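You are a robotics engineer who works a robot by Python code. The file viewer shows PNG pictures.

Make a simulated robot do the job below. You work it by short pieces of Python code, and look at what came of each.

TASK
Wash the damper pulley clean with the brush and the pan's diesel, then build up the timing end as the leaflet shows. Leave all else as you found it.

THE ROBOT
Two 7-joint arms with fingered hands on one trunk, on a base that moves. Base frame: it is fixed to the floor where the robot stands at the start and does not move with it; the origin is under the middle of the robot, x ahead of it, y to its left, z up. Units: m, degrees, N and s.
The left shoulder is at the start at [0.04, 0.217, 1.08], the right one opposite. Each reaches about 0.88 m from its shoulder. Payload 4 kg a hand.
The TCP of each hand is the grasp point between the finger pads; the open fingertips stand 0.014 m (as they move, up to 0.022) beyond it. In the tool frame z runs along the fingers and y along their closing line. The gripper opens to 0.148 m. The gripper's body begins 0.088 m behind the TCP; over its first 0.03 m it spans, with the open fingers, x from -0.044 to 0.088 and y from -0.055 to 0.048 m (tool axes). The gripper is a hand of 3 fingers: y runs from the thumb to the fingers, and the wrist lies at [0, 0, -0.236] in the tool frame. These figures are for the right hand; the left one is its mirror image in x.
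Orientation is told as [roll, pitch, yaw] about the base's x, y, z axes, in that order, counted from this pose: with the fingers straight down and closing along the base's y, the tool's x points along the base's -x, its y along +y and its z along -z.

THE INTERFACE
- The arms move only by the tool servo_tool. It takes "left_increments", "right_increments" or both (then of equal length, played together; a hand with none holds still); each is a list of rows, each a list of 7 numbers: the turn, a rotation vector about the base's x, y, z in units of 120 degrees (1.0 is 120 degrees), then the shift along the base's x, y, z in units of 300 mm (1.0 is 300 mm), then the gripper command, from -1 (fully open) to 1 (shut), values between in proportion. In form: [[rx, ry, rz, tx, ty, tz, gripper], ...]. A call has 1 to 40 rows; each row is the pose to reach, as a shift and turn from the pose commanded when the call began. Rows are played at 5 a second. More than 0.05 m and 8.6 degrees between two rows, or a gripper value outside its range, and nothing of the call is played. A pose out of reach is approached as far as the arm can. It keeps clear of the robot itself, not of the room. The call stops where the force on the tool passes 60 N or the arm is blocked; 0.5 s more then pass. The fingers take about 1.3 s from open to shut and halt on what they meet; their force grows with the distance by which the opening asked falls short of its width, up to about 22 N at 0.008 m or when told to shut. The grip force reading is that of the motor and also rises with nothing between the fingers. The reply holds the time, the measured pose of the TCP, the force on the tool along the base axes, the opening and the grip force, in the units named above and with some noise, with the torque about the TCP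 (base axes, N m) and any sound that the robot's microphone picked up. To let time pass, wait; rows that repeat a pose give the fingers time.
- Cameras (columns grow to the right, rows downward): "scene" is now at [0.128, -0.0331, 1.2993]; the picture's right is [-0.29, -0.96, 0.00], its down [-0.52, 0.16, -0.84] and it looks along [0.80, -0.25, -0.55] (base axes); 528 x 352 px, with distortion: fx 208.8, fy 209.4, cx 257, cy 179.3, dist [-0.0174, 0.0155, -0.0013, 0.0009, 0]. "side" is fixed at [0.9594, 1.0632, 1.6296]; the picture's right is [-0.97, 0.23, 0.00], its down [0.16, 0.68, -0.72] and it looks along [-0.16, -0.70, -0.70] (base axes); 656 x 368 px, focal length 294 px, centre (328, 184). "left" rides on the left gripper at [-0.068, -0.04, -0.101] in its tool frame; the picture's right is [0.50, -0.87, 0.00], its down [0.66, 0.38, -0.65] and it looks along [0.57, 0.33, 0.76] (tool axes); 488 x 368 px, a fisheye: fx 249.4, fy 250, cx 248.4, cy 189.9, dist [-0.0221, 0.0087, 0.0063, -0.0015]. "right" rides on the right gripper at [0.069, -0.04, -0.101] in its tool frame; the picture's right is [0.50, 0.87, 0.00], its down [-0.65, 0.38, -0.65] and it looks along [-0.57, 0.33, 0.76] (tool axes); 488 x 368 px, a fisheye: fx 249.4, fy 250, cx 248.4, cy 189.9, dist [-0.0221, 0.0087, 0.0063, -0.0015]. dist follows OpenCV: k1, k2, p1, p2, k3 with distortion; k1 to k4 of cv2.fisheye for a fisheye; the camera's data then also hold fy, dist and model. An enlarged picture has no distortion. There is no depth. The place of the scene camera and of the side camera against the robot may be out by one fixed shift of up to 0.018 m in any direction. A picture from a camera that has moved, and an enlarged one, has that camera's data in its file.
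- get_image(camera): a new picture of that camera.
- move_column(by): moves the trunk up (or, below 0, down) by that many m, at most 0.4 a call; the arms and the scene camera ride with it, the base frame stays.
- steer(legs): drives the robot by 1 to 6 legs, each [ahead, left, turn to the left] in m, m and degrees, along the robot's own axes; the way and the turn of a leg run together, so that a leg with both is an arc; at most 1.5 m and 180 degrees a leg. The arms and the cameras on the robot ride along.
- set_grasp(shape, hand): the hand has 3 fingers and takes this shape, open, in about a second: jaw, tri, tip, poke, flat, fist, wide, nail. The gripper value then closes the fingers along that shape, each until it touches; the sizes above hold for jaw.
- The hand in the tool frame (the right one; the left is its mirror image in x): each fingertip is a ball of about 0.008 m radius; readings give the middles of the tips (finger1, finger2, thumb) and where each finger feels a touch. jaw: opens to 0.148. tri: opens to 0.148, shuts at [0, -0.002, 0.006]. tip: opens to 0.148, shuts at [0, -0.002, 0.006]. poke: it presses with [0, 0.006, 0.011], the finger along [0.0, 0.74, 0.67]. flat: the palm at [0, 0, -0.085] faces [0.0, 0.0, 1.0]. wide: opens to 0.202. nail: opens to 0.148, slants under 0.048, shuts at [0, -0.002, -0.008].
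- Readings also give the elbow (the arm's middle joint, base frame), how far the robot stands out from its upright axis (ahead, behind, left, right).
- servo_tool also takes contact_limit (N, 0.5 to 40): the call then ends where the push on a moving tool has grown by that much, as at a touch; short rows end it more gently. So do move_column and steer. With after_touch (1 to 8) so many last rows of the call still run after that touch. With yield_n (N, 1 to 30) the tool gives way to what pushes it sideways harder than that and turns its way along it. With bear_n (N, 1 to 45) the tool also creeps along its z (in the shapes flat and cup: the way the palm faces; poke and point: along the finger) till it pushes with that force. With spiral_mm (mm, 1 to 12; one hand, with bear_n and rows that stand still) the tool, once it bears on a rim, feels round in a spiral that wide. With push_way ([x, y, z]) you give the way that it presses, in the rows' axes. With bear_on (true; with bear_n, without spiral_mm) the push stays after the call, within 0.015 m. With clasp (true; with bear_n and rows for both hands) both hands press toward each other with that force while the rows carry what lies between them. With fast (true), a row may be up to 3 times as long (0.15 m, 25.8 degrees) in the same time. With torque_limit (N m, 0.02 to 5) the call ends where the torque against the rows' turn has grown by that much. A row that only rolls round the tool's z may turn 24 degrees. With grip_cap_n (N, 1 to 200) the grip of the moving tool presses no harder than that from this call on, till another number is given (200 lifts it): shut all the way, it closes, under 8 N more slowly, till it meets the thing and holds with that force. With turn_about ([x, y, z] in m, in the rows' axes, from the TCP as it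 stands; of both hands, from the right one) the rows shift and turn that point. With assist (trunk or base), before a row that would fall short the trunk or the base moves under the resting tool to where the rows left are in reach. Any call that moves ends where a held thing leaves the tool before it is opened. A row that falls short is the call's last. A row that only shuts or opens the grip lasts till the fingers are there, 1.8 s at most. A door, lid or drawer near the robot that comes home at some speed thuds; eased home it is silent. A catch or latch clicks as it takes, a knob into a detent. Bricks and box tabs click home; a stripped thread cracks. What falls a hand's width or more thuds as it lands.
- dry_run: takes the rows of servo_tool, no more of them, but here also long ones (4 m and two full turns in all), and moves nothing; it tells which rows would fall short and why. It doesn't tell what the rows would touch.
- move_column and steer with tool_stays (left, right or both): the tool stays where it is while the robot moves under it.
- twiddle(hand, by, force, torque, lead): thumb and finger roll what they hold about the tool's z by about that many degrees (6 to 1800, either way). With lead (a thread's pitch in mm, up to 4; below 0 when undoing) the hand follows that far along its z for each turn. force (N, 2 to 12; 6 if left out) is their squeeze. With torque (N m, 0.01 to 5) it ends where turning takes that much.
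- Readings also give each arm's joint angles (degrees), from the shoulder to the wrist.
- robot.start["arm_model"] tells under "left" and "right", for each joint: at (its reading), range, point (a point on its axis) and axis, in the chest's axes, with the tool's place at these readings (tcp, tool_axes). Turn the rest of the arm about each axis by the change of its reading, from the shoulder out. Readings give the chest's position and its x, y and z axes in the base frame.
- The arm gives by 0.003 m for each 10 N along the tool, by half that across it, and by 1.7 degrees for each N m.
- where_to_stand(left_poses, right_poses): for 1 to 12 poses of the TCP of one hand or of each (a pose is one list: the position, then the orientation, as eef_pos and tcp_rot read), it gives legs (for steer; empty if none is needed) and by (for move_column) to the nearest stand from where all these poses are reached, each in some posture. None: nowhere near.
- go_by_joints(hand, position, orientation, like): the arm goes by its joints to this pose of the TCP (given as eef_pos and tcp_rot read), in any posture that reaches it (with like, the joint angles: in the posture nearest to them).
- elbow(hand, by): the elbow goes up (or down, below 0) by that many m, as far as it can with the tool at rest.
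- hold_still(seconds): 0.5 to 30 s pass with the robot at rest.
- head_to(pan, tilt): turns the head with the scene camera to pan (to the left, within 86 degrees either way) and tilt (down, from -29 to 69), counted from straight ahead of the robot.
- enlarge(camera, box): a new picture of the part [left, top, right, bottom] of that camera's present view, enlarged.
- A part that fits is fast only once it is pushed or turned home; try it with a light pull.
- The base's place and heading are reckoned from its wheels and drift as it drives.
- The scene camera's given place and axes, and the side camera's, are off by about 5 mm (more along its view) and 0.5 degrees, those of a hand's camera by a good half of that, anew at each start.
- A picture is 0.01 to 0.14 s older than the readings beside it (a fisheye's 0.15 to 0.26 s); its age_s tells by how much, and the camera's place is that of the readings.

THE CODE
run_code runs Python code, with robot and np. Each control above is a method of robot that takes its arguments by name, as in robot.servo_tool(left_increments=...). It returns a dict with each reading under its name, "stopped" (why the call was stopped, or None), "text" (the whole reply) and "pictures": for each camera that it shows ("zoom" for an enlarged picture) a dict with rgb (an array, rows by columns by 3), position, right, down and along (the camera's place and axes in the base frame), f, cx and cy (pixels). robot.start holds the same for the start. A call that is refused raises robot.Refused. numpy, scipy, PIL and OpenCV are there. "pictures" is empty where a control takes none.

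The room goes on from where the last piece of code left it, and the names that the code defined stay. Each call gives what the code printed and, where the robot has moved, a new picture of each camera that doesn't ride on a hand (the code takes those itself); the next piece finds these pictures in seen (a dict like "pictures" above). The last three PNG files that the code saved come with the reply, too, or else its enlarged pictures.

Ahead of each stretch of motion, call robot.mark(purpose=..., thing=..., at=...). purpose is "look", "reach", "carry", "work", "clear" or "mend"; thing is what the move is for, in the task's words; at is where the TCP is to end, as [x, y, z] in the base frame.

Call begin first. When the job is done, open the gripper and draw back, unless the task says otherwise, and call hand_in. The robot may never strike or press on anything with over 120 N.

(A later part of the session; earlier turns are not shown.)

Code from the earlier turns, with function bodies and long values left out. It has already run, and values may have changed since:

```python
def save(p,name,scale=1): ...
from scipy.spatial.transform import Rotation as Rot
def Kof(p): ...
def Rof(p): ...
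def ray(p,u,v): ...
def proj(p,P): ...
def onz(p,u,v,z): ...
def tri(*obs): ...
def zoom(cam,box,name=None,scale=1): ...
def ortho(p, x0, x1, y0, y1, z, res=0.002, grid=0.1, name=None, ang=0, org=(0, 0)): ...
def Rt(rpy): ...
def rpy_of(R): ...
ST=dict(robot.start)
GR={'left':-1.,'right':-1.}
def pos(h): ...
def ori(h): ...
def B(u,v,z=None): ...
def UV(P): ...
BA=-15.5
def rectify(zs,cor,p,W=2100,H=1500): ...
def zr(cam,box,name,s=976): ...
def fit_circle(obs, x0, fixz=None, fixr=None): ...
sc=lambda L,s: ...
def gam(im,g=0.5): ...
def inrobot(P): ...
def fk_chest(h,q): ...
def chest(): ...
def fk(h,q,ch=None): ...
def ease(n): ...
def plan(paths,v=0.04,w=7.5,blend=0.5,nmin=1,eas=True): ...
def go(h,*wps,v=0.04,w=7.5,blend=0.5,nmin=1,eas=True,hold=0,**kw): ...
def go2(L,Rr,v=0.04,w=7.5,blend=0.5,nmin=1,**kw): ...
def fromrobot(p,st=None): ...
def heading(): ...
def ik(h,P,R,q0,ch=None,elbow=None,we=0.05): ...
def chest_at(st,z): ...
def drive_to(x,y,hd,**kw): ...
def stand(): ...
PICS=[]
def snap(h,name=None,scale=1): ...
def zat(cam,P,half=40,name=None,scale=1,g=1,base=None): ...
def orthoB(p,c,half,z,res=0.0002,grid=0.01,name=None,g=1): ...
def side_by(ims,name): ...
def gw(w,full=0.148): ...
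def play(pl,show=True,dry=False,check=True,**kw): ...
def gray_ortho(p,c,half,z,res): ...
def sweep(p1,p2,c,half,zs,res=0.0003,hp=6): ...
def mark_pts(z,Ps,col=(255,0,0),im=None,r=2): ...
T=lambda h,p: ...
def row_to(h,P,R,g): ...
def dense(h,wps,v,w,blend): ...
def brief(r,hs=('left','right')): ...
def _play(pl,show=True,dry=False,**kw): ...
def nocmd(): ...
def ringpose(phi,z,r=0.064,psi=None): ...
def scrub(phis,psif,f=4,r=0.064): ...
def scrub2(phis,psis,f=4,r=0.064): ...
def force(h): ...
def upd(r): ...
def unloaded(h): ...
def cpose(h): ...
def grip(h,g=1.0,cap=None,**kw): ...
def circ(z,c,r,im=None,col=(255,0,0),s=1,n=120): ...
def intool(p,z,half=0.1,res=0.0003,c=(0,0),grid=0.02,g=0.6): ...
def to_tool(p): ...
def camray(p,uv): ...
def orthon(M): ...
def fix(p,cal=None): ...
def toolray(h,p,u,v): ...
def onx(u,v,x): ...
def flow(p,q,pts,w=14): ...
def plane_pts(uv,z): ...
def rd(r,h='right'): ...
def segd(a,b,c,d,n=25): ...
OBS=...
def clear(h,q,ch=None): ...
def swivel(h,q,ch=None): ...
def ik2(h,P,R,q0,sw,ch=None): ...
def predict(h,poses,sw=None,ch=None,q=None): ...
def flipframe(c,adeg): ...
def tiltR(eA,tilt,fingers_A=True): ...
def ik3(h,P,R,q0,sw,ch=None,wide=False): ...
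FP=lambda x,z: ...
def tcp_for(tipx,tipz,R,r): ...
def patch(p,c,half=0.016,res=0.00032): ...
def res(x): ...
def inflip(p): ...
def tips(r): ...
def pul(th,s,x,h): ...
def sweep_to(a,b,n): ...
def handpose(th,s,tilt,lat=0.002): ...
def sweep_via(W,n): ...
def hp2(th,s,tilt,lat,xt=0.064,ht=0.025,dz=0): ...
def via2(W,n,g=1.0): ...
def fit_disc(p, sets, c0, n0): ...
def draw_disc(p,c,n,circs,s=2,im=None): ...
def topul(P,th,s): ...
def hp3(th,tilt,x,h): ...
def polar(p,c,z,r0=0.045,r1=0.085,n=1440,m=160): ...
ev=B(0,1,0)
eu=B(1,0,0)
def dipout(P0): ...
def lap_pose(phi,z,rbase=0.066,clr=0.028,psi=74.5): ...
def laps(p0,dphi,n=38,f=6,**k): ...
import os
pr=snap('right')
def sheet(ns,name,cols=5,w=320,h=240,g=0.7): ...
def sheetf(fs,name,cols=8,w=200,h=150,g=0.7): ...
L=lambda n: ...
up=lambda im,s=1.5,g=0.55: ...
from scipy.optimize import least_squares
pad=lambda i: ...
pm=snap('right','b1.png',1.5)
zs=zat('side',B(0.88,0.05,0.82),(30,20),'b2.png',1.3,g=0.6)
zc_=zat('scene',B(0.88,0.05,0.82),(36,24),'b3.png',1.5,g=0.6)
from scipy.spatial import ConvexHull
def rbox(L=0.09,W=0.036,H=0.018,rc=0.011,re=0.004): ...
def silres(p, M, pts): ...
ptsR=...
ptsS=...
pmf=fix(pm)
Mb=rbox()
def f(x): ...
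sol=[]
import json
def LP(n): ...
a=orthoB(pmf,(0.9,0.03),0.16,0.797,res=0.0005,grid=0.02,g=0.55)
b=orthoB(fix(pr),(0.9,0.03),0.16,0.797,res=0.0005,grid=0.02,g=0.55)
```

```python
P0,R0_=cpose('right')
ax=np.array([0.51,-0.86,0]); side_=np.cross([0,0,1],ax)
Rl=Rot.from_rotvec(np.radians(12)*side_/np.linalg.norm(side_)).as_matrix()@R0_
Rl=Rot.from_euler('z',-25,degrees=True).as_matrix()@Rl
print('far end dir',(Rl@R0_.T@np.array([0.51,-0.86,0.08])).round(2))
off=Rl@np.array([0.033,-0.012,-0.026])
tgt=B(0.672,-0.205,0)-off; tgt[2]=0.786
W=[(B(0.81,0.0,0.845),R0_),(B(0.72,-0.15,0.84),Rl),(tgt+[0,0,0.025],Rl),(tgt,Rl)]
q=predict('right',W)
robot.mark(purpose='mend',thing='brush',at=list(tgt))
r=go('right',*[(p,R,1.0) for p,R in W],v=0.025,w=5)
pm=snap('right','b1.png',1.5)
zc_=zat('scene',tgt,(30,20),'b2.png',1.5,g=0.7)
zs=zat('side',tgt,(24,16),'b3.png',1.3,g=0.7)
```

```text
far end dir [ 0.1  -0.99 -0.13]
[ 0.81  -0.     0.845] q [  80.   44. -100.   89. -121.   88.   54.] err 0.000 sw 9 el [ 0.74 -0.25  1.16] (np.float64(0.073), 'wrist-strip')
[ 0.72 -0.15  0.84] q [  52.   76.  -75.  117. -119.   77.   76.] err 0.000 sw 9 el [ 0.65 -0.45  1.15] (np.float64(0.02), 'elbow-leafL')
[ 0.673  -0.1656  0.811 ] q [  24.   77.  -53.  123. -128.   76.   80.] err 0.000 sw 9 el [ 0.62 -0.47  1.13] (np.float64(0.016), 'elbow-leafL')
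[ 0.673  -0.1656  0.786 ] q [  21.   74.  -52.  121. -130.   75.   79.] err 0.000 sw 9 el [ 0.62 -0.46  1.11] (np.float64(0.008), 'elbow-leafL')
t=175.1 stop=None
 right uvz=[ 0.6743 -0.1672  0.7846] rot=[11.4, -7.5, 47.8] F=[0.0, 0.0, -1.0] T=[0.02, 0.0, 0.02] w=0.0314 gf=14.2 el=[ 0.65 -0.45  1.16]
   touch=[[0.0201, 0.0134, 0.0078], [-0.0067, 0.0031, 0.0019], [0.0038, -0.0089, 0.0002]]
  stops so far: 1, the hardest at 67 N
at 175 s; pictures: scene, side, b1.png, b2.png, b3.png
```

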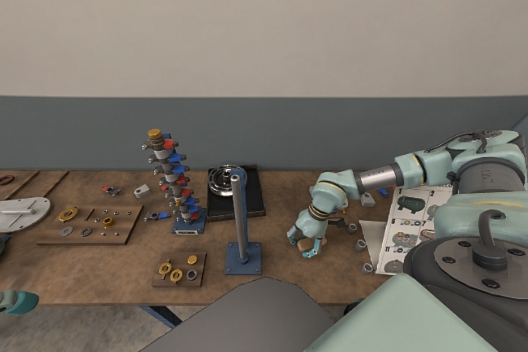

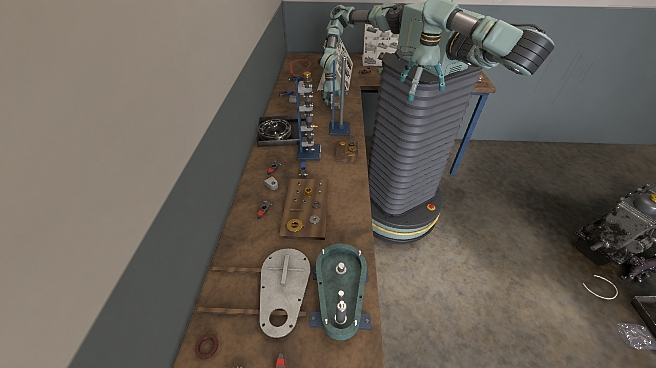

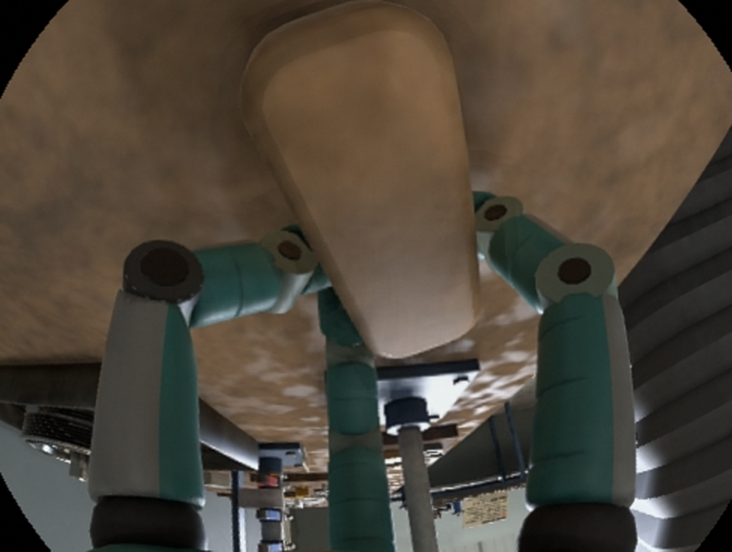

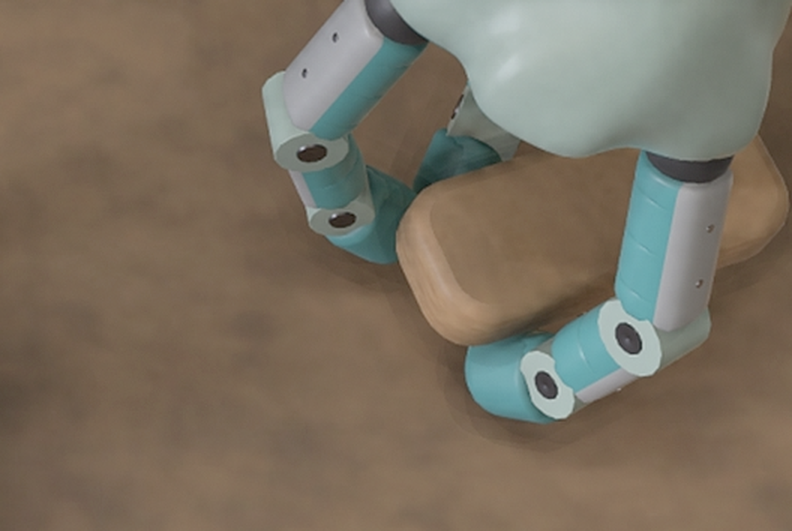

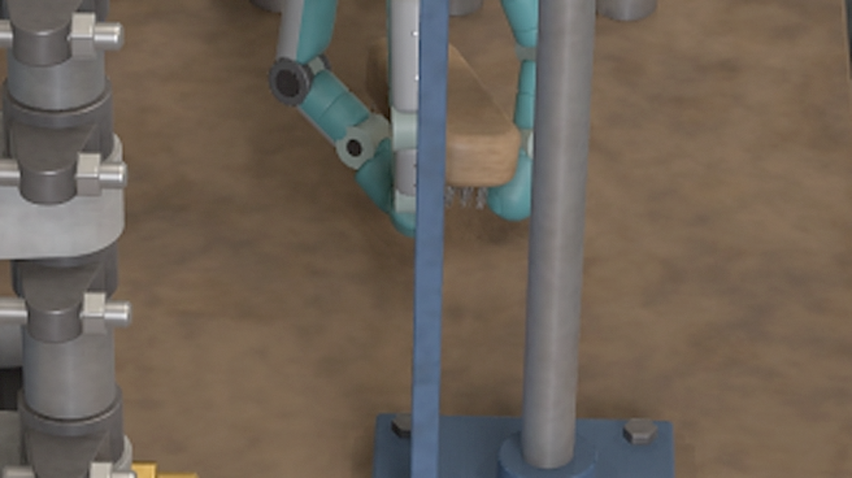

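```python
P0,R0_=cpose('right')
robot.mark(purpose='mend',thing='brush',at=list(P0+[0,0,0.06]))
gs=[gw(w,0.202) for w in (0.03,0.04,0.048,0.056,0.064,0.072,0.08,0.08)]
r=play({'right':[(P0+[0,0,0.0005*i],R0_,g) for i,g in enumerate(gs)]},check=False)
print(ST['right_fingertips'])
pm=snap('right','b1.png',1.5)
zc_=zat('scene',P0,(30,20),'b2.png',1.5,g=0.7)
```

```text
t=178.3 stop=None
 right uvz=[ 0.6733 -0.1669  0.7889] rot=[11.4, -7.4, 47.8] F=[-0.3, 1.0, 0.2] T=[0.01, 0.01, -0.01] w=0.0793 gf=0.0 el=[ 0.65 -0.45  1.16]
  stops so far: 1, the hardest at 67 N
[[0.0406, 0.0241, 0.0069], [-0.0413, 0.0239, 0.0056], [-0.0006, -0.0485, 0.0056]]
at 178 s; pictures: scene, side, b1.png, b2.png
```

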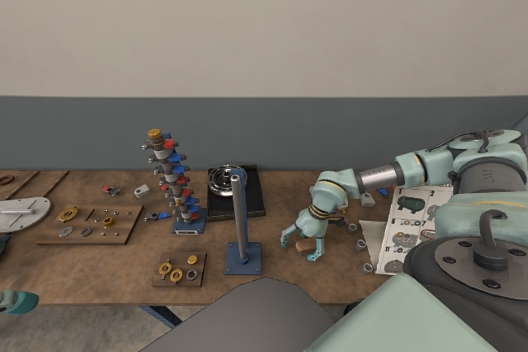

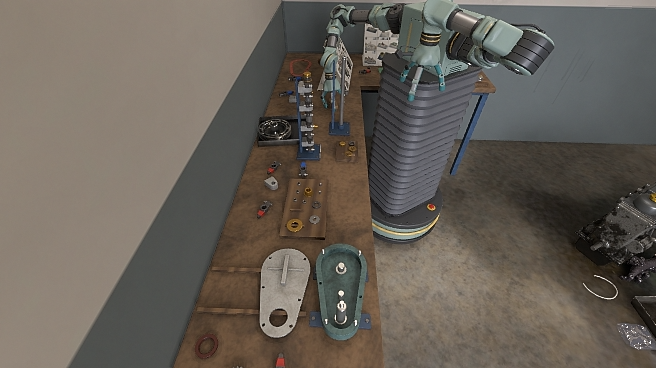

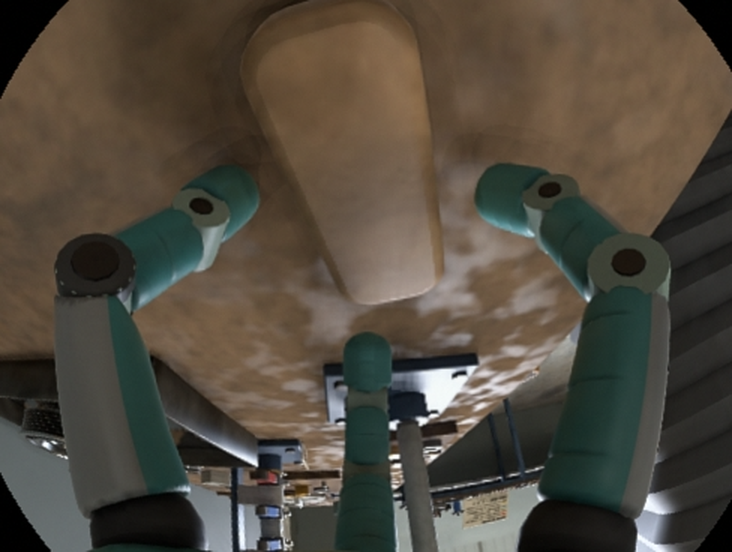

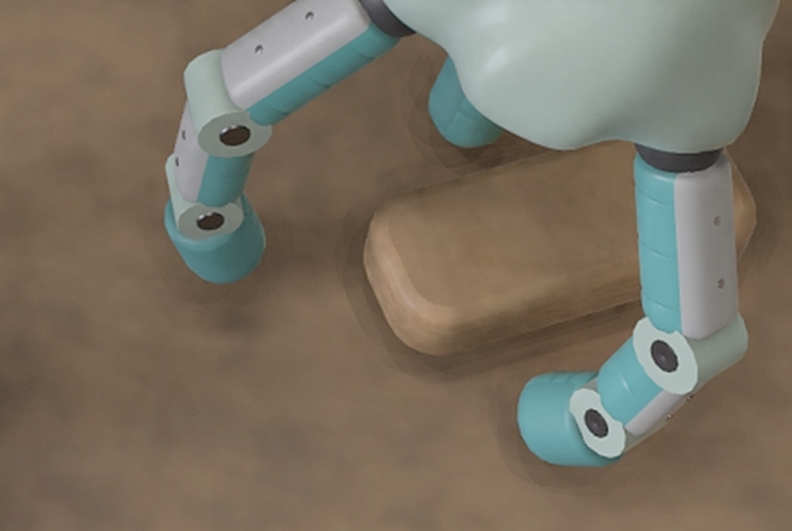

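```python
def Rz(a): return Rot.from_euler('z',a,degrees=True).as_matrix()
def Rdown(psi): return Rt([0,0,psi])
def check(h,poses,minc=0.005,**kw):
    q=np.array(ST[h+'_joint angles']); sw=swivel(h,q); ok=True
    for P,R in poses:
        q,e=ik2(h,P,R,q,sw,None); c=clear(h,q); print(UV(P).round(3),'q',q.round(0),'err %.3f'%e,c)
        ok&=e<0.003 and c[0]>minc
    return ok
def panpose(corner,ang,a,b,r=0.06,z=0.797):
    ea=np.array([np.cos(np.radians(ang)),np.sin(np.radians(ang))]); eb=np.array([-ea[1],ea[0]])
    c=np.array(corner)+ea*(a+0.866*r)+eb*(b-0.5*r)
    return B(c[0],c[1],z),Rdown(BA+ang)
g6=gw(0.104,0.202)
Pa,Ra=panpose((0.797,-0.061),8,0.026,0.022,z=0.84)
P0,R0_=cpose('right')
W=[(P0+[0,0.005,0.05],R0_),(Pa+[-0.05,0,0.02],Rdown(5)),(Pa,Ra)]
print(check('right',W))
Pe,Re=panpose((0.735,-0.104),0,0.012,0.010,z=0.793)
print(check('right',W+[(Pe,Re)]))
```

```text
[ 0.673 -0.162  0.838] q [  82.   79. -115.  126. -120.   63.   89.] err 0.000 (np.float64(0.049), 'elbow-leafL')
[ 0.827 -0.071  0.86 ] q [  92.   53. -118.   95. -112.   76.  123.] err 0.000 (np.float64(0.099), 'wrist-strip')
[ 0.875 -0.058  0.84 ] q [  87.   47. -114.   79. -108.   75.  125.] err 0.000 (np.float64(0.103), 'wrist-wall')
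True
[ 0.673 -0.162  0.838] q [  82.   79. -115.  126. -120.   63.   89.] err 0.000 (np.float64(0.049), 'elbow-leafL')
[ 0.827 -0.071  0.86 ] q [  92.   53. -118.   95. -112.   76.  123.] err 0.000 (np.float64(0.099), 'wrist-strip')
[ 0.875 -0.058  0.84 ] q [  87.   47. -114.   79. -108.   75.  125.] err 0.000 (np.float64(0.103), 'wrist-wall')
[ 0.799 -0.124  0.793] q [  80.   60. -113.   99. -121.   70.  147.] err 0.000 (np.float64(0.062), 'elbow-leafL')
True
at 178 s; pictures: none, as the robot has not moved
```

```python
robot.mark(purpose='mend',thing='pan',at=list(Pa))
r=go('right',(W[0][0],W[0][1],GR['right']),(W[1][0],W[1][1],g6),(Pa,Ra,g6),v=0.035)
def tipsB(h): return np.array([T(h,t) for t in ST[h+'_fingertips']])
print([UV(t).round(3) for t in tipsB('right')])
pm=snap('right','b1.png',1.5); pmf=fix(pm)
a=orthoB(pmf,(0.88,0.0),0.18,0.797,res=0.0005,grid=0.02,g=0.55,name='b2.png')
```

```text
t=181.3 stop=None
 right uvz=[ 0.8742 -0.0566  0.8426] rot=[0.3, 0.0, -7.5] F=[0.2, -0.4, 0.3] T=[-0.03, -0.01, -0.02] w=0.1022 gf=0.1 el=[ 0.73 -0.29  1.15]
  stops so far: 1, the hardest at 67 N
[array([ 0.819, -0.033,  0.836]), array([ 0.922, -0.02 ,  0.837]), array([ 0.883, -0.116,  0.836])]
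at 181 s; pictures: scene, side, b1.png, b2.png
```

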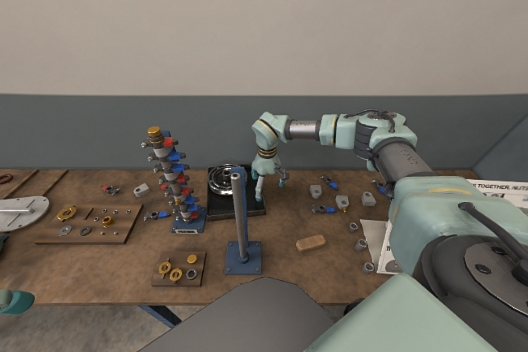

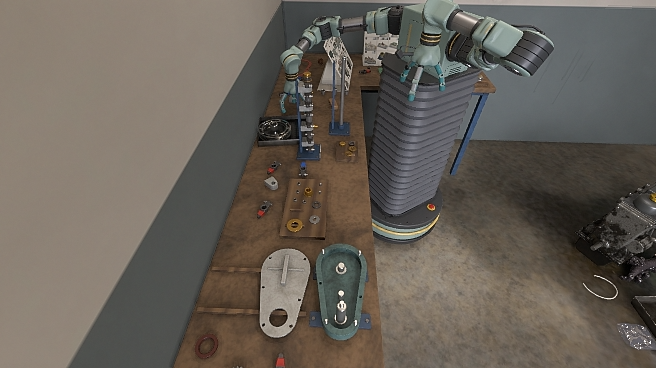

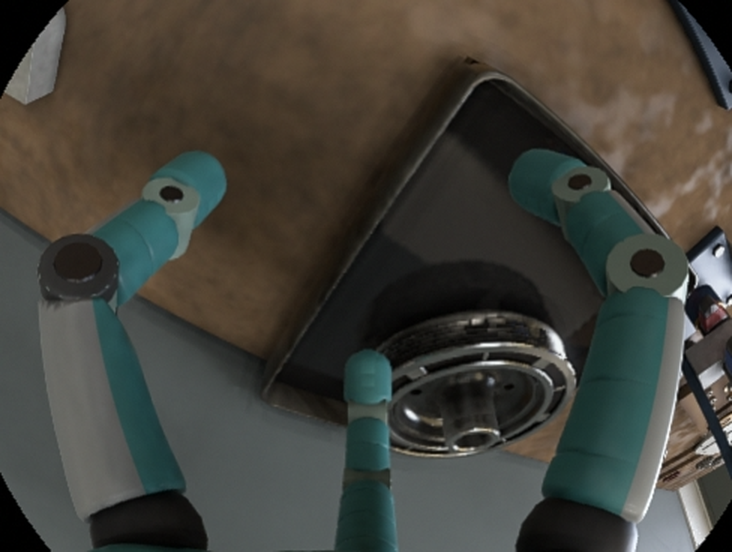

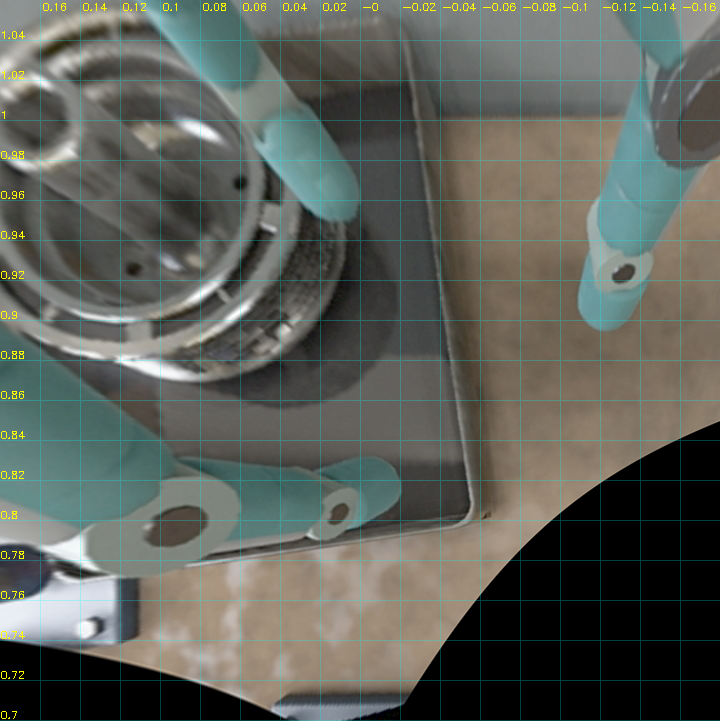

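```python
Pd_,Rd_=panpose((0.798,-0.056),8,0.028,0.017,z=0.789)
Pe,Re=panpose((0.733,-0.104),0,0.016,0.010,z=0.789)
robot.mark(purpose='mend',thing='pan',at=list(Pe))
r=go('right',(Pd_,Rd_,g6),v=0.012,contact_limit=4)
if not r['stopped']:
    Pm_,Rm_=panpose((0.775,-0.073),5,0.016,0.010,z=0.789)
    r=go('right',(Pm_,Rm_,g6),v=0.005,contact_limit=25)
    print([UV(t).round(3) for t in tipsB('right')])
pm=snap('right','b1.png',1.5); pmf=fix(pm)
a=orthoB(pmf,(0.88,0.0),0.18,0.797,res=0.0005,grid=0.02,g=0.55,name='b2.png')
```

```text
t=184.0 stop=None
 right uvz=[ 0.8783 -0.0577  0.788 ] rot=[0.2, 0.1, -7.5] F=[0.7, -0.2, 0.0] T=[0.0, 0.01, -0.01] w=0.1022 gf=0.1 el=[ 0.73 -0.28  1.12]
  stops so far: 1, the hardest at 67 N
t=186.8 stop=None
 right uvz=[ 0.8496 -0.0821  0.7909] rot=[0.5, -0.4, -10.5] F=[12.2, 7.4, -0.5] T=[0.08, 0.14, -0.28] w=0.1022 gf=0.0 el=[ 0.72 -0.32  1.12]
   touch=[[0.0587, 0.0344, -0.0038], [-0.05, 0.0274, 0.0062], None]
  stops so far: 1, the hardest at 67 N
[array([ 0.799, -0.054,  0.785]), array([ 0.896, -0.046,  0.786]), array([ 0.855, -0.142,  0.784])]
at 187 s; pictures: scene, side, b1.png, b2.png
```

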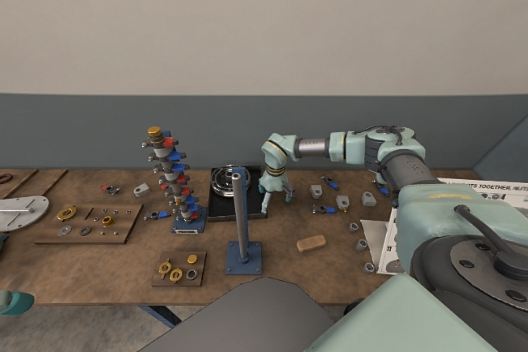

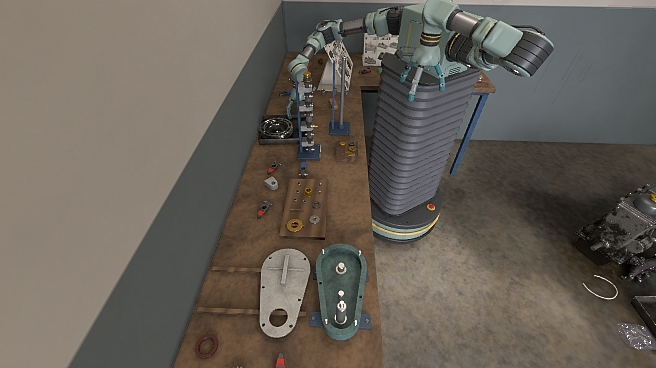

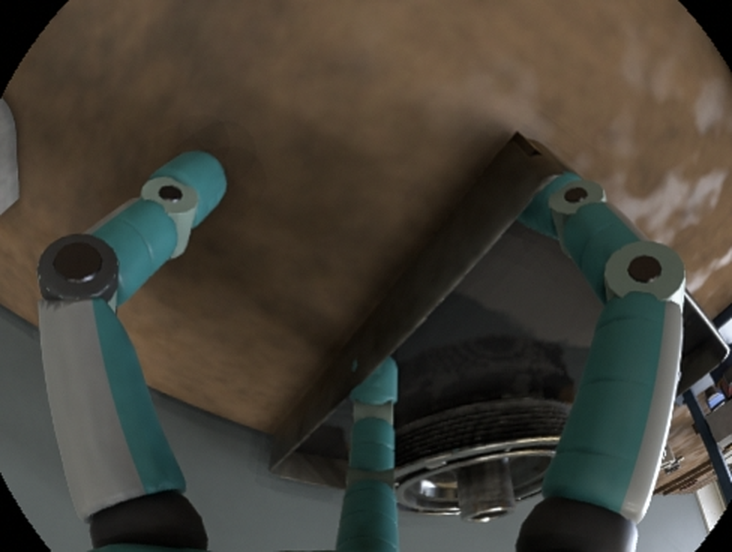

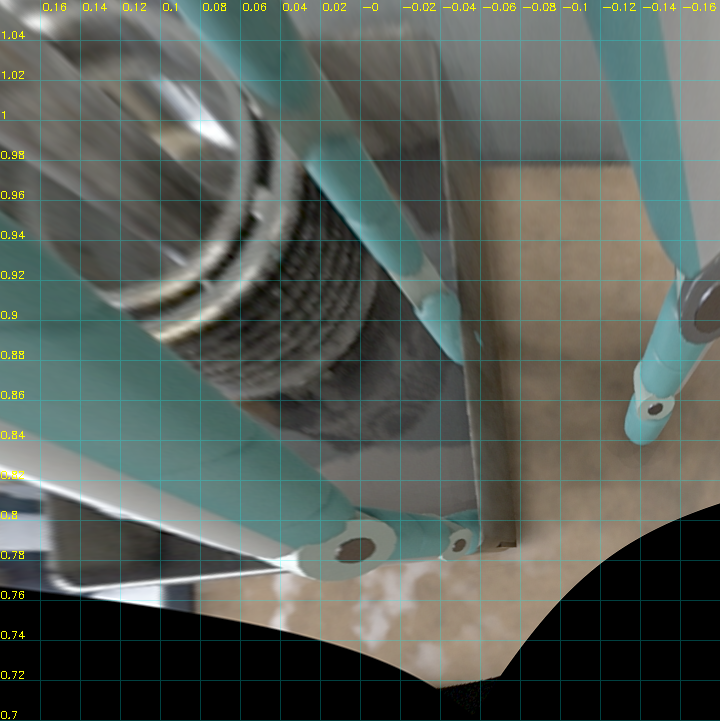

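```python
Pe,Re=panpose((0.729,-0.108),-0.5,0.016,0.010,z=0.789)
r=go('right',(Pe,Re,g6),v=0.006,contact_limit=20)
print([UV(t).round(3) for t in tipsB('right')])
if not r['stopped']:
    robot.mark(purpose='clear',thing='pan',at=list(Pe+B(0.015,0.012,0.06)))
    r=go('right',(Pe+B(0.014,0.011,0.004),Re,g6),(Pe+B(0.012,0.008,0.065),Re,g6),v=0.02)
pm=snap('right','b1.png',1.5); pmf=fix(pm)
a=orthoB(pmf,(0.85,-0.02),0.18,0.797,res=0.0005,grid=0.02,g=0.55)
z2=zat('scene',B(0.86,0.0,0.80),45)
b=orthoB(z2,(0.85,-0.02),0.18,0.805,res=0.0005,grid=0.02,g=0.6)
c=orthoB(LP('051'),(0.85,-0.02),0.18,0.805,res=0.0005,grid=0.02,g=0.6)
side_by([a,b,c],'b2.png')
```

```text
t=190.5 stop=None
 right uvz=[ 0.7989 -0.1236  0.7903] rot=[1.0, 0.0, -15.9] F=[11.3, 7.8, 1.6] T=[0.12, 0.09, -0.04] w=0.1049 gf=0.1 el=[ 0.7  -0.37  1.13]
   touch=[[0.0621, 0.0301, -0.0035], [-0.0533, 0.0272, 0.0057], None]
  stops so far: 1, the hardest at 67 N
[array([ 0.746, -0.093,  0.784]), array([ 0.852, -0.092,  0.786]), array([ 0.799, -0.183,  0.783])]
t=192.4 stop=None
 right uvz=[ 0.8084 -0.1214  0.8545] rot=[0.1, 0.2, -15.9] F=[0.1, 0.0, 0.0] T=[-0.03, 0.0, -0.02] w=0.1044 gf=0.0 el=[ 0.7  -0.38  1.15]
  stops so far: 1, the hardest at 67 N
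at 192 s; pictures: scene, side, b1.png
```

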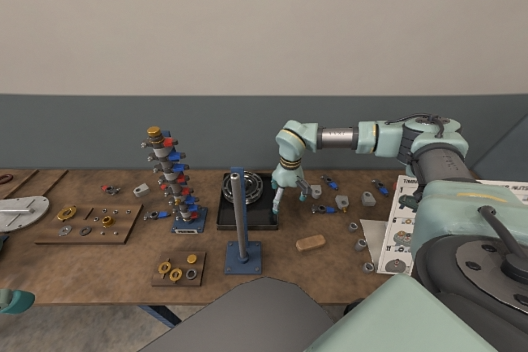

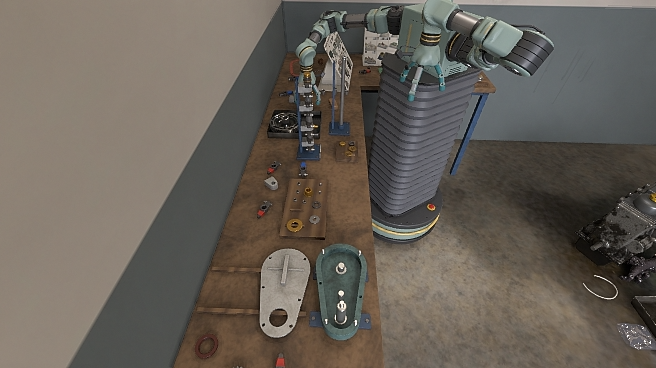

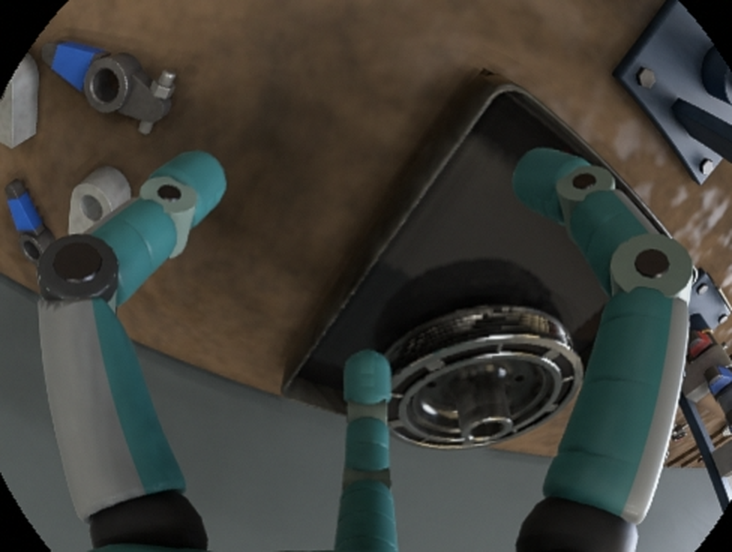

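View /workdir/runs/start0/b2.png

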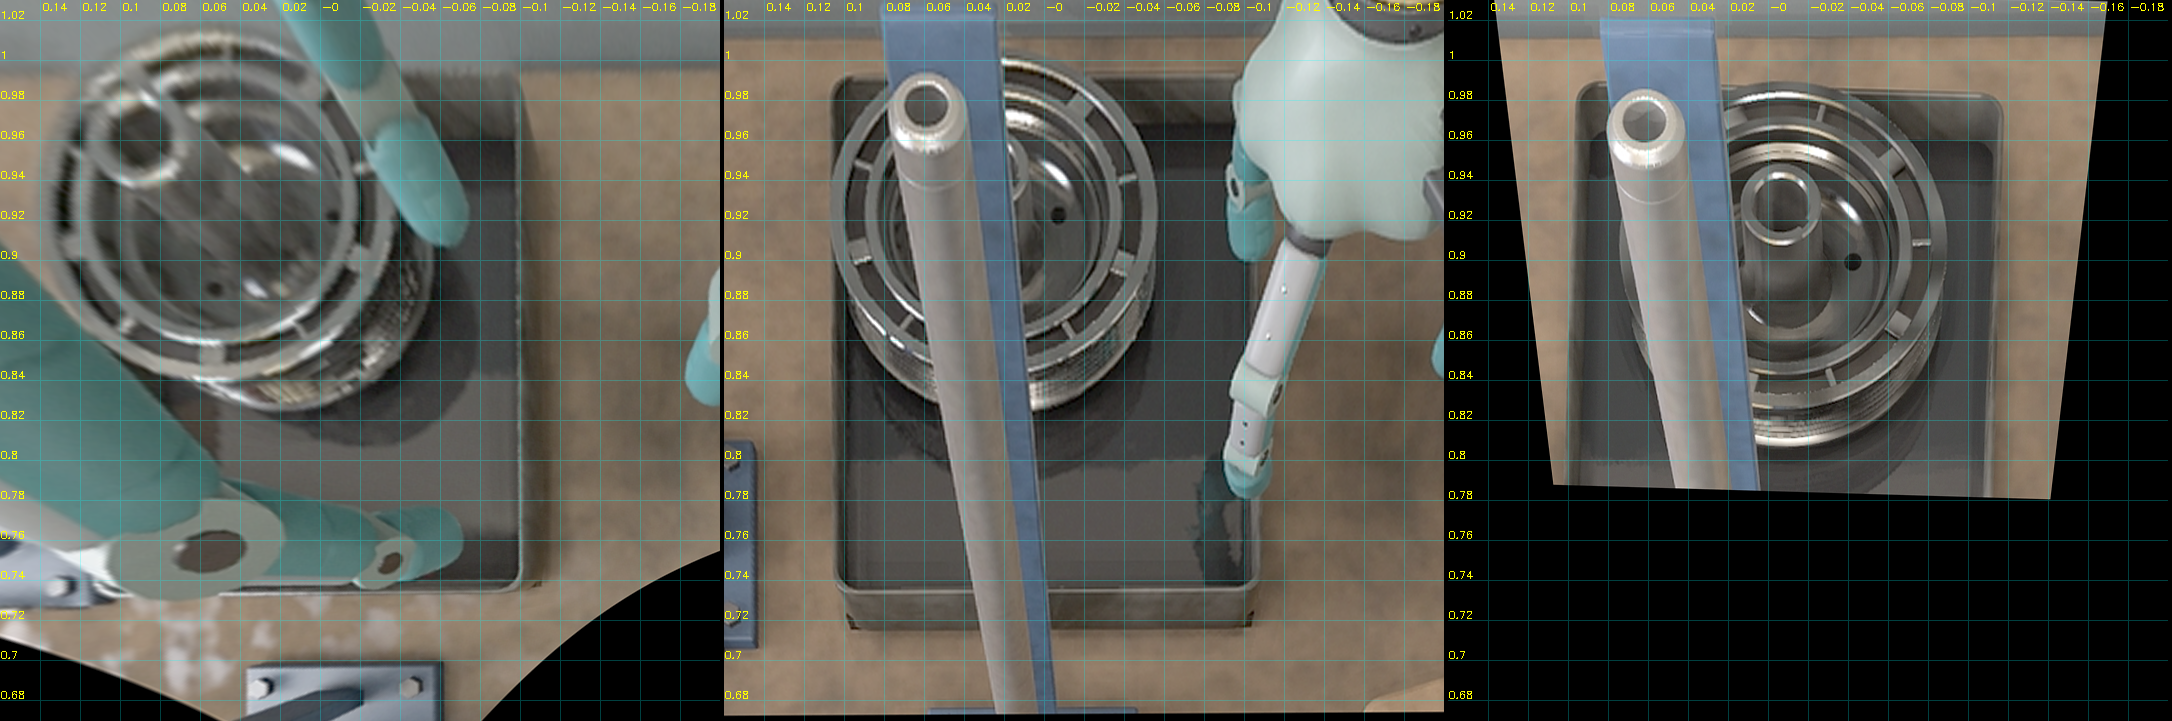

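```python
zb_=zat('scene',B(0.675,-0.205,0.79),(24,16))
a=orthoB(zb_,(0.675,-0.205),0.08,0.803,res=0.0003,grid=0.02,g=0.7,name='b1.png')
g8=gw(0.078,0.202)
Pb=B(0.675,-0.228,0.85)
W=[(Pb,Rdown(5))]
assert check('right',W)
robot.mark(purpose='reach',thing='brush',at=list(B(0.675,-0.228,0.792)))
r=go('right',(Pb,Rdown(5),g8),v=0.035)
pm=snap('right','b2.png',1.5); pmf=fix(pm)
a=orthoB(pmf,(0.675,-0.205),0.08,0.792,res=0.0003,grid=0.02,g=0.7,name='b3.png')
```

```text
[ 0.675 -0.228  0.85 ] q [  -3.   79.  -18.  133. -143.   99.  119.] err 0.000 (np.float64(0.046), 'elbow-leafT')
t=194.4 stop=None
 right uvz=[ 0.6743 -0.229   0.8491] rot=[0.3, 0.1, 5.1] F=[-1.6, -0.1, 0.5] T=[-0.02, 0.02, 0.01] w=0.0772 gf=0.1 el=[ 0.62 -0.49  1.19]
  stops so far: 1, the hardest at 67 N
at 194 s; pictures: scene, side, b1.png, b2.png, b3.png
```

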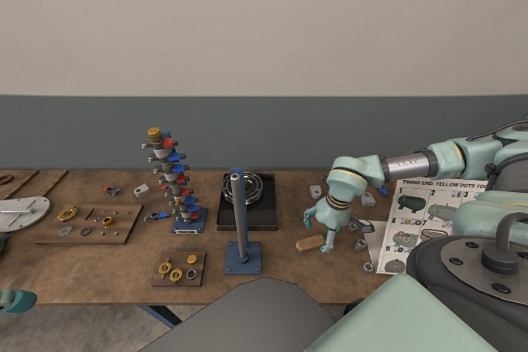

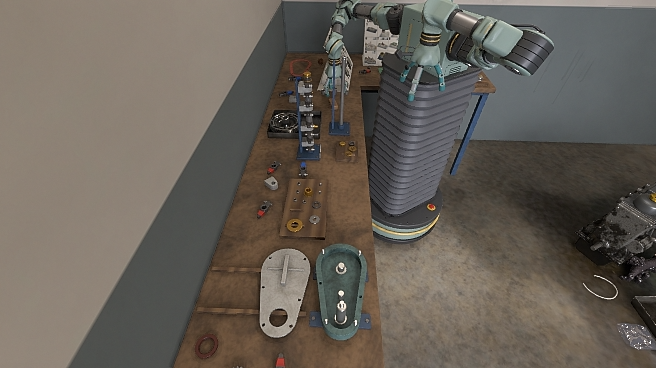

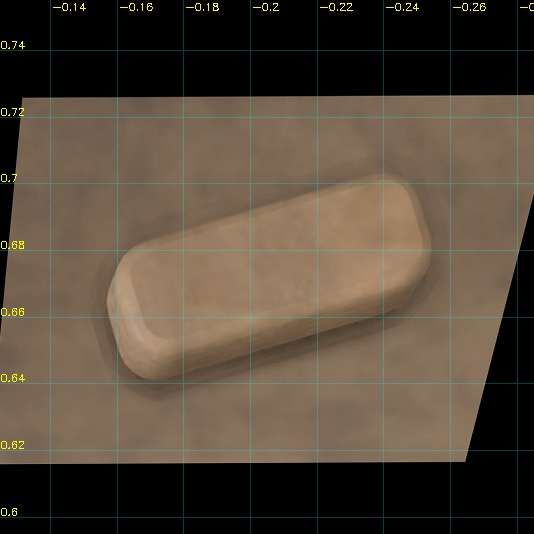

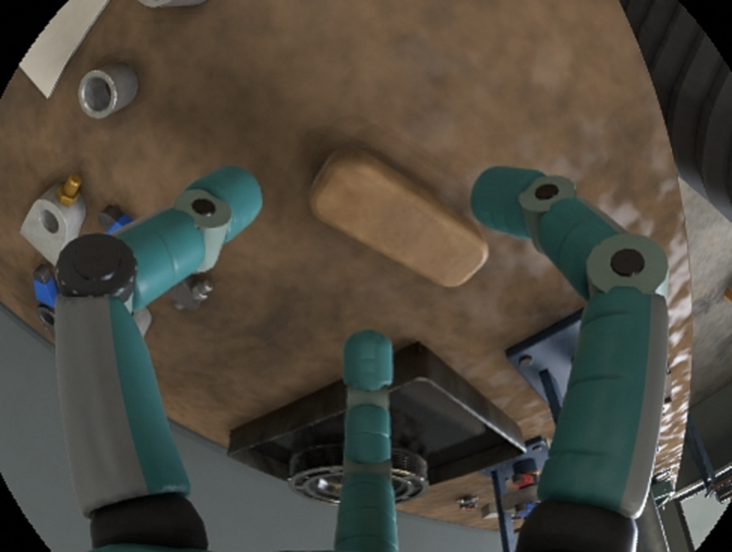

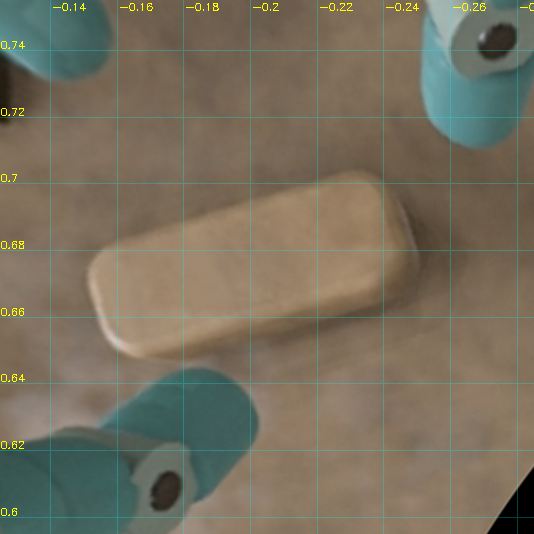

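```python
Rbr=Rdown(-1.8); Pbr=B(0.680,-0.2228,0.7905)
r=go('right',(Pbr+[0,0,0.02],Rbr,g8),(Pbr,Rbr,g8),v=0.02)
r=play({'right':[(Pbr,Rbr,gw(w,0.202)) for w in (0.06,0.05,0.044,0.039,0.039,0.039)]},check=False,grip_cap_n=200)
print(ST['right_fingertips'])
pm=snap('right','b2.png',1.5); pmf=fix(pm)
zc_=zat('scene',Pbr,(30,20),'b1.png',1.5,g=0.7)
```

```text
t=195.7 stop=None
 right uvz=[ 0.68   -0.2236  0.7882] rot=[0.3, 0.2, -1.6] F=[0.1, 0.1, -0.2] T=[0.02, 0.01, -0.02] w=0.0773 gf=0.0 el=[ 0.64 -0.46  1.16]
  stops so far: 1, the hardest at 67 N
t=198.4 stop=stopped in row 6 (right hand): the held thing left the tool; the commanded pose is now the measured one
 right uvz=[ 0.6801 -0.2224  0.7906] rot=[0.4, 0.2, -1.5] F=[0.06, -0.18, 0.08] T=[-0.05, -0.01, -0.01] w=0.0432 gf=11.0 el=[ 0.64 -0.46  1.16]
   touch=[[0.0187, 0.0101, 0.0038], [-0.0184, 0.0082, 0.0041], [0.0006, -0.0143, 0.0018]]
  stops so far: 1, the hardest at 67 N | stopped in row 6 (right hand): the held thing left the tool; the commanded pose is now the measured one
[[0.0245, 0.0108, 0.0033], [-0.0228, 0.0087, 0.004], [0.0, -0.022, 0.0023]]
at 198 s; pictures: scene, side, b2.png, b1.png
```

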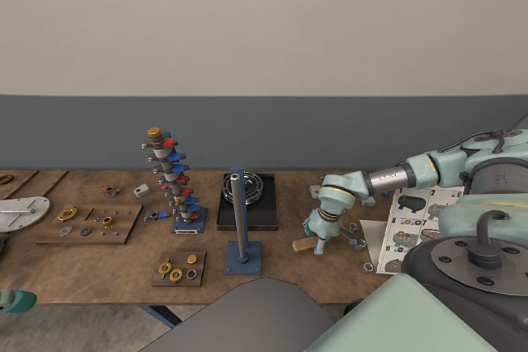

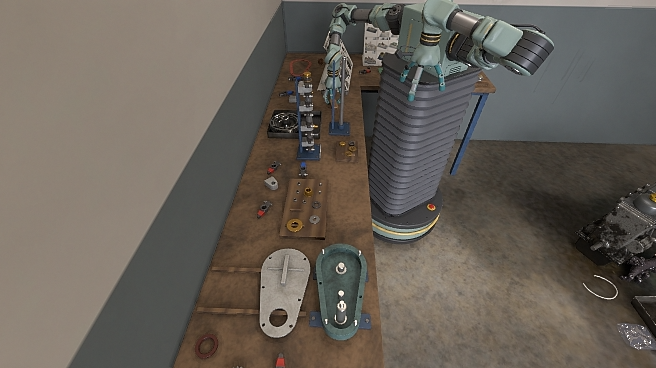

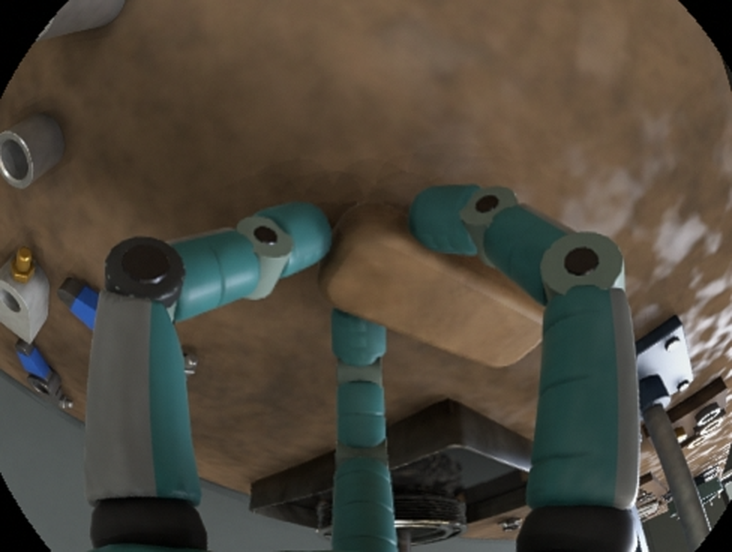

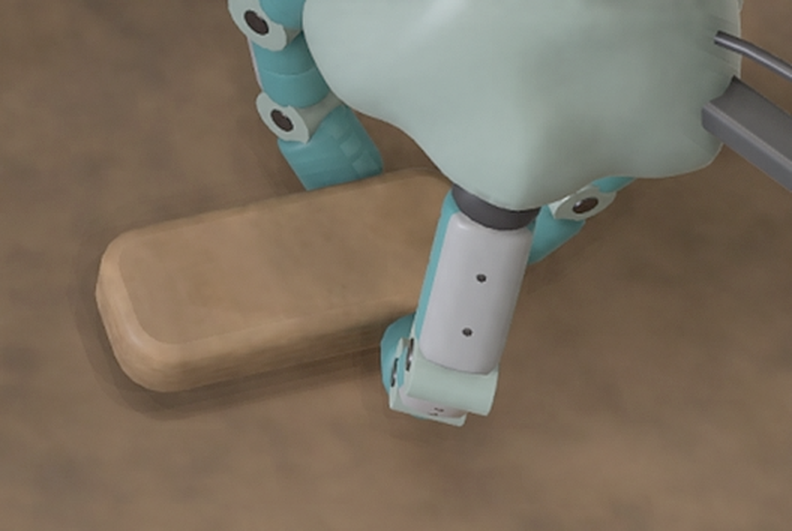

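```python
def toolray2(p,u,v):
    o,d=ray(fix(p),u,v); R=p['Rt']; return R.T@(o-p['tcp']),R.T@d
def thumbpt(p,u,v,x=0.0115):
    o,d=toolray2(p,u,v); q=o+d*(x-o[0])/d[0]; return (-q[1]).round(4),q[2].round(4)
def f1pt(p,u,v,x=0.0115):
    o,d=toolray2(p,u,v); n=np.array([0.5,-0.866,0]); q=o+d*(x-o@n)/(d@n); return (q@[0.866,0.5,0]).round(4),q[2].round(4)
print('r=.022',thumbpt(pm,146/1.5,263/1.5),thumbpt(pm,266/1.5,235/1.5),' f1 r=.027',f1pt(pm,581/1.5,261/1.5),f1pt(pm,487/1.5,203/1.5))
print('r=.047',thumbpt(pm,96/1.5,262/1.5),thumbpt(pm,203/1.5,207/1.5),f1pt(pm,627/1.5,262/1.5),f1pt(pm,546/1.5,191/1.5))
print('r=.060',thumbpt(pm,77/1.5,258/1.5),thumbpt(pm,170/1.5,193/1.5),f1pt(pm,647/1.5,263/1.5),f1pt(pm,580/1.5,181/1.5))
print('r=.008',thumbpt(pm,213/1.6,296/1.6),thumbpt(pm,319/1.6,254/1.6),f1pt(pm,565/1.6,294/1.6),f1pt(pm,469/1.6,246/1.6))
print(OBS)
```

```text
r=.022 (np.float64(0.0533), np.float64(-0.047)) (np.float64(0.0329), np.float64(-0.0235))  f1 r=.027 (np.float64(0.0543), np.float64(-0.0471)) (np.float64(0.0426), np.float64(-0.0162))
r=.047 (np.float64(0.0622), np.float64(-0.0521)) (np.float64(0.0499), np.float64(-0.0234)) (np.float64(0.0619), np.float64(-0.052)) (np.float64(0.057), np.float64(-0.0217))
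r=.060 (np.float64(0.0661), np.float64(-0.0532)) (np.float64(0.0591), np.float64(-0.0235)) (np.float64(0.0651), np.float64(-0.0542)) (np.float64(0.0658), np.float64(-0.0235))
r=.008 (np.float64(0.0422), np.float64(-0.0448)) (np.float64(0.0248), np.float64(-0.0192)) (np.float64(0.044), np.float64(-0.0453)) (np.float64(0.0289), np.float64(-0.0189))
{'pole': (array([ 0.6013, -0.1668,  0.77  ]), array([ 0.6013, -0.1668,  1.138 ]), 0.011), 'strip': (array([ 0.6408, -0.1777,  0.77  ]), array([ 0.6408, -0.1777,  1.135 ]), 0.013), 'pattern': (array([ 0.8003, -0.0144,  0.77  ]), array([ 0.8003, -0.0144,  1.12  ]), 0.052), 'leafL': (array([ 0.4657, -0.5173,  0.78  ]), array([ 0.6028, -0.5729,  1.042 ]), 0.003), 'leafT': (array([ 0.6028, -0.5729,  1.042 ]), array([ 0.4589, -0.946 ,  1.048 ]), 0.003), 'leaf2': (array([ 0.4333, -0.6079,  0.78  ]), array([ 0.5667, -0.6657,  1.044 ]), 0.003)}
at 198 s; pictures: none, as the robot has not moved
```

```python
FR=np.array([0.008,0.025,0.047,0.060,0.082,0.11])
FK_=np.array([[0.043,-0.045],[0.054,-0.047],[0.062,-0.052],[0.0655,-0.054],[0.072,-0.055],[0.085,-0.06]])
FJ_=np.array([[0.027,-0.019],[0.038,-0.020],[0.053,-0.0225],[0.0625,-0.0235],[0.078,-0.024],[0.10,-0.032]])
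FD=np.array([[0.866,0.5],[-0.866,0.5],[0,-1.0]])
def fspheres(r,n=5):
    rs=[r]*3 if np.isscalar(r) else r; out=[]
    for d,r in zip(FD,rs):
        k=[np.interp(r,FR,FK_[:,i]) for i in(0,1)]; j=[np.interp(r,FR,FJ_[:,i]) for i in(0,1)]
        pts=np.array([[r,0.005],j,k,[0.036,-0.105]])
        for i in range(3):
            for t in np.linspace(0,1,n,endpoint=False):
                q=pts[i]*(1-t)+pts[i+1]*t; out.append([d[0]*q[0],d[1]*q[0],q[1],0.009 if (i==0 and t==0) else 0.0102])
    return np.array(out)
def UVs(P): 
    P=np.atleast_2d(P); return np.stack([P@eu,P@ev,P[:,2]],1)
def hand_pts(P,R,r):
    S=fspheres(r); return UVs(P+S[:,:3]@R.T),S[:,3]
def d_cyl(X,c,r,z0,z1):
    a=np.hypot(X[:,0]-c[0],X[:,1]-c[1])-r; b=np.maximum(z0-X[:,2],X[:,2]-z1)
    return np.hypot(np.maximum(a,0),np.maximum(b,0))+np.minimum(np.maximum(a,b),0)
PAN=[0.735,0.985,-0.101,0.108]
def d_pan(X):
    q=np.stack([np.abs(X[:,0]-(PAN[0]+PAN[1])/2)-(PAN[1]-PAN[0])/2+0.012,np.abs(X[:,1]-(PAN[2]+PAN[3])/2)-(PAN[3]-PAN[2])/2+0.012],1)
    s=np.linalg.norm(np.maximum(q,0),axis=1)+np.minimum(q.max(1),0)-0.012
    a=np.abs(s)-0.002; b=X[:,2]-0.798
    return np.hypot(np.maximum(a,0),np.maximum(b,0))+np.minimum(np.maximum(a,b),0)
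# pulley centre from the hand camera
a=orthoB(fix(PICS[-3]),(0.9,0.025),0.1,0.8125,res=0.0003,grid=0.02,g=0.55)
b=orthoB(z2,(0.9,0.025),0.1,0.8205,res=0.0003,grid=0.02,g=0.55)
side_by([a,b],'b1.png')
```

```text
at 198 s; pictures: b1.png
```

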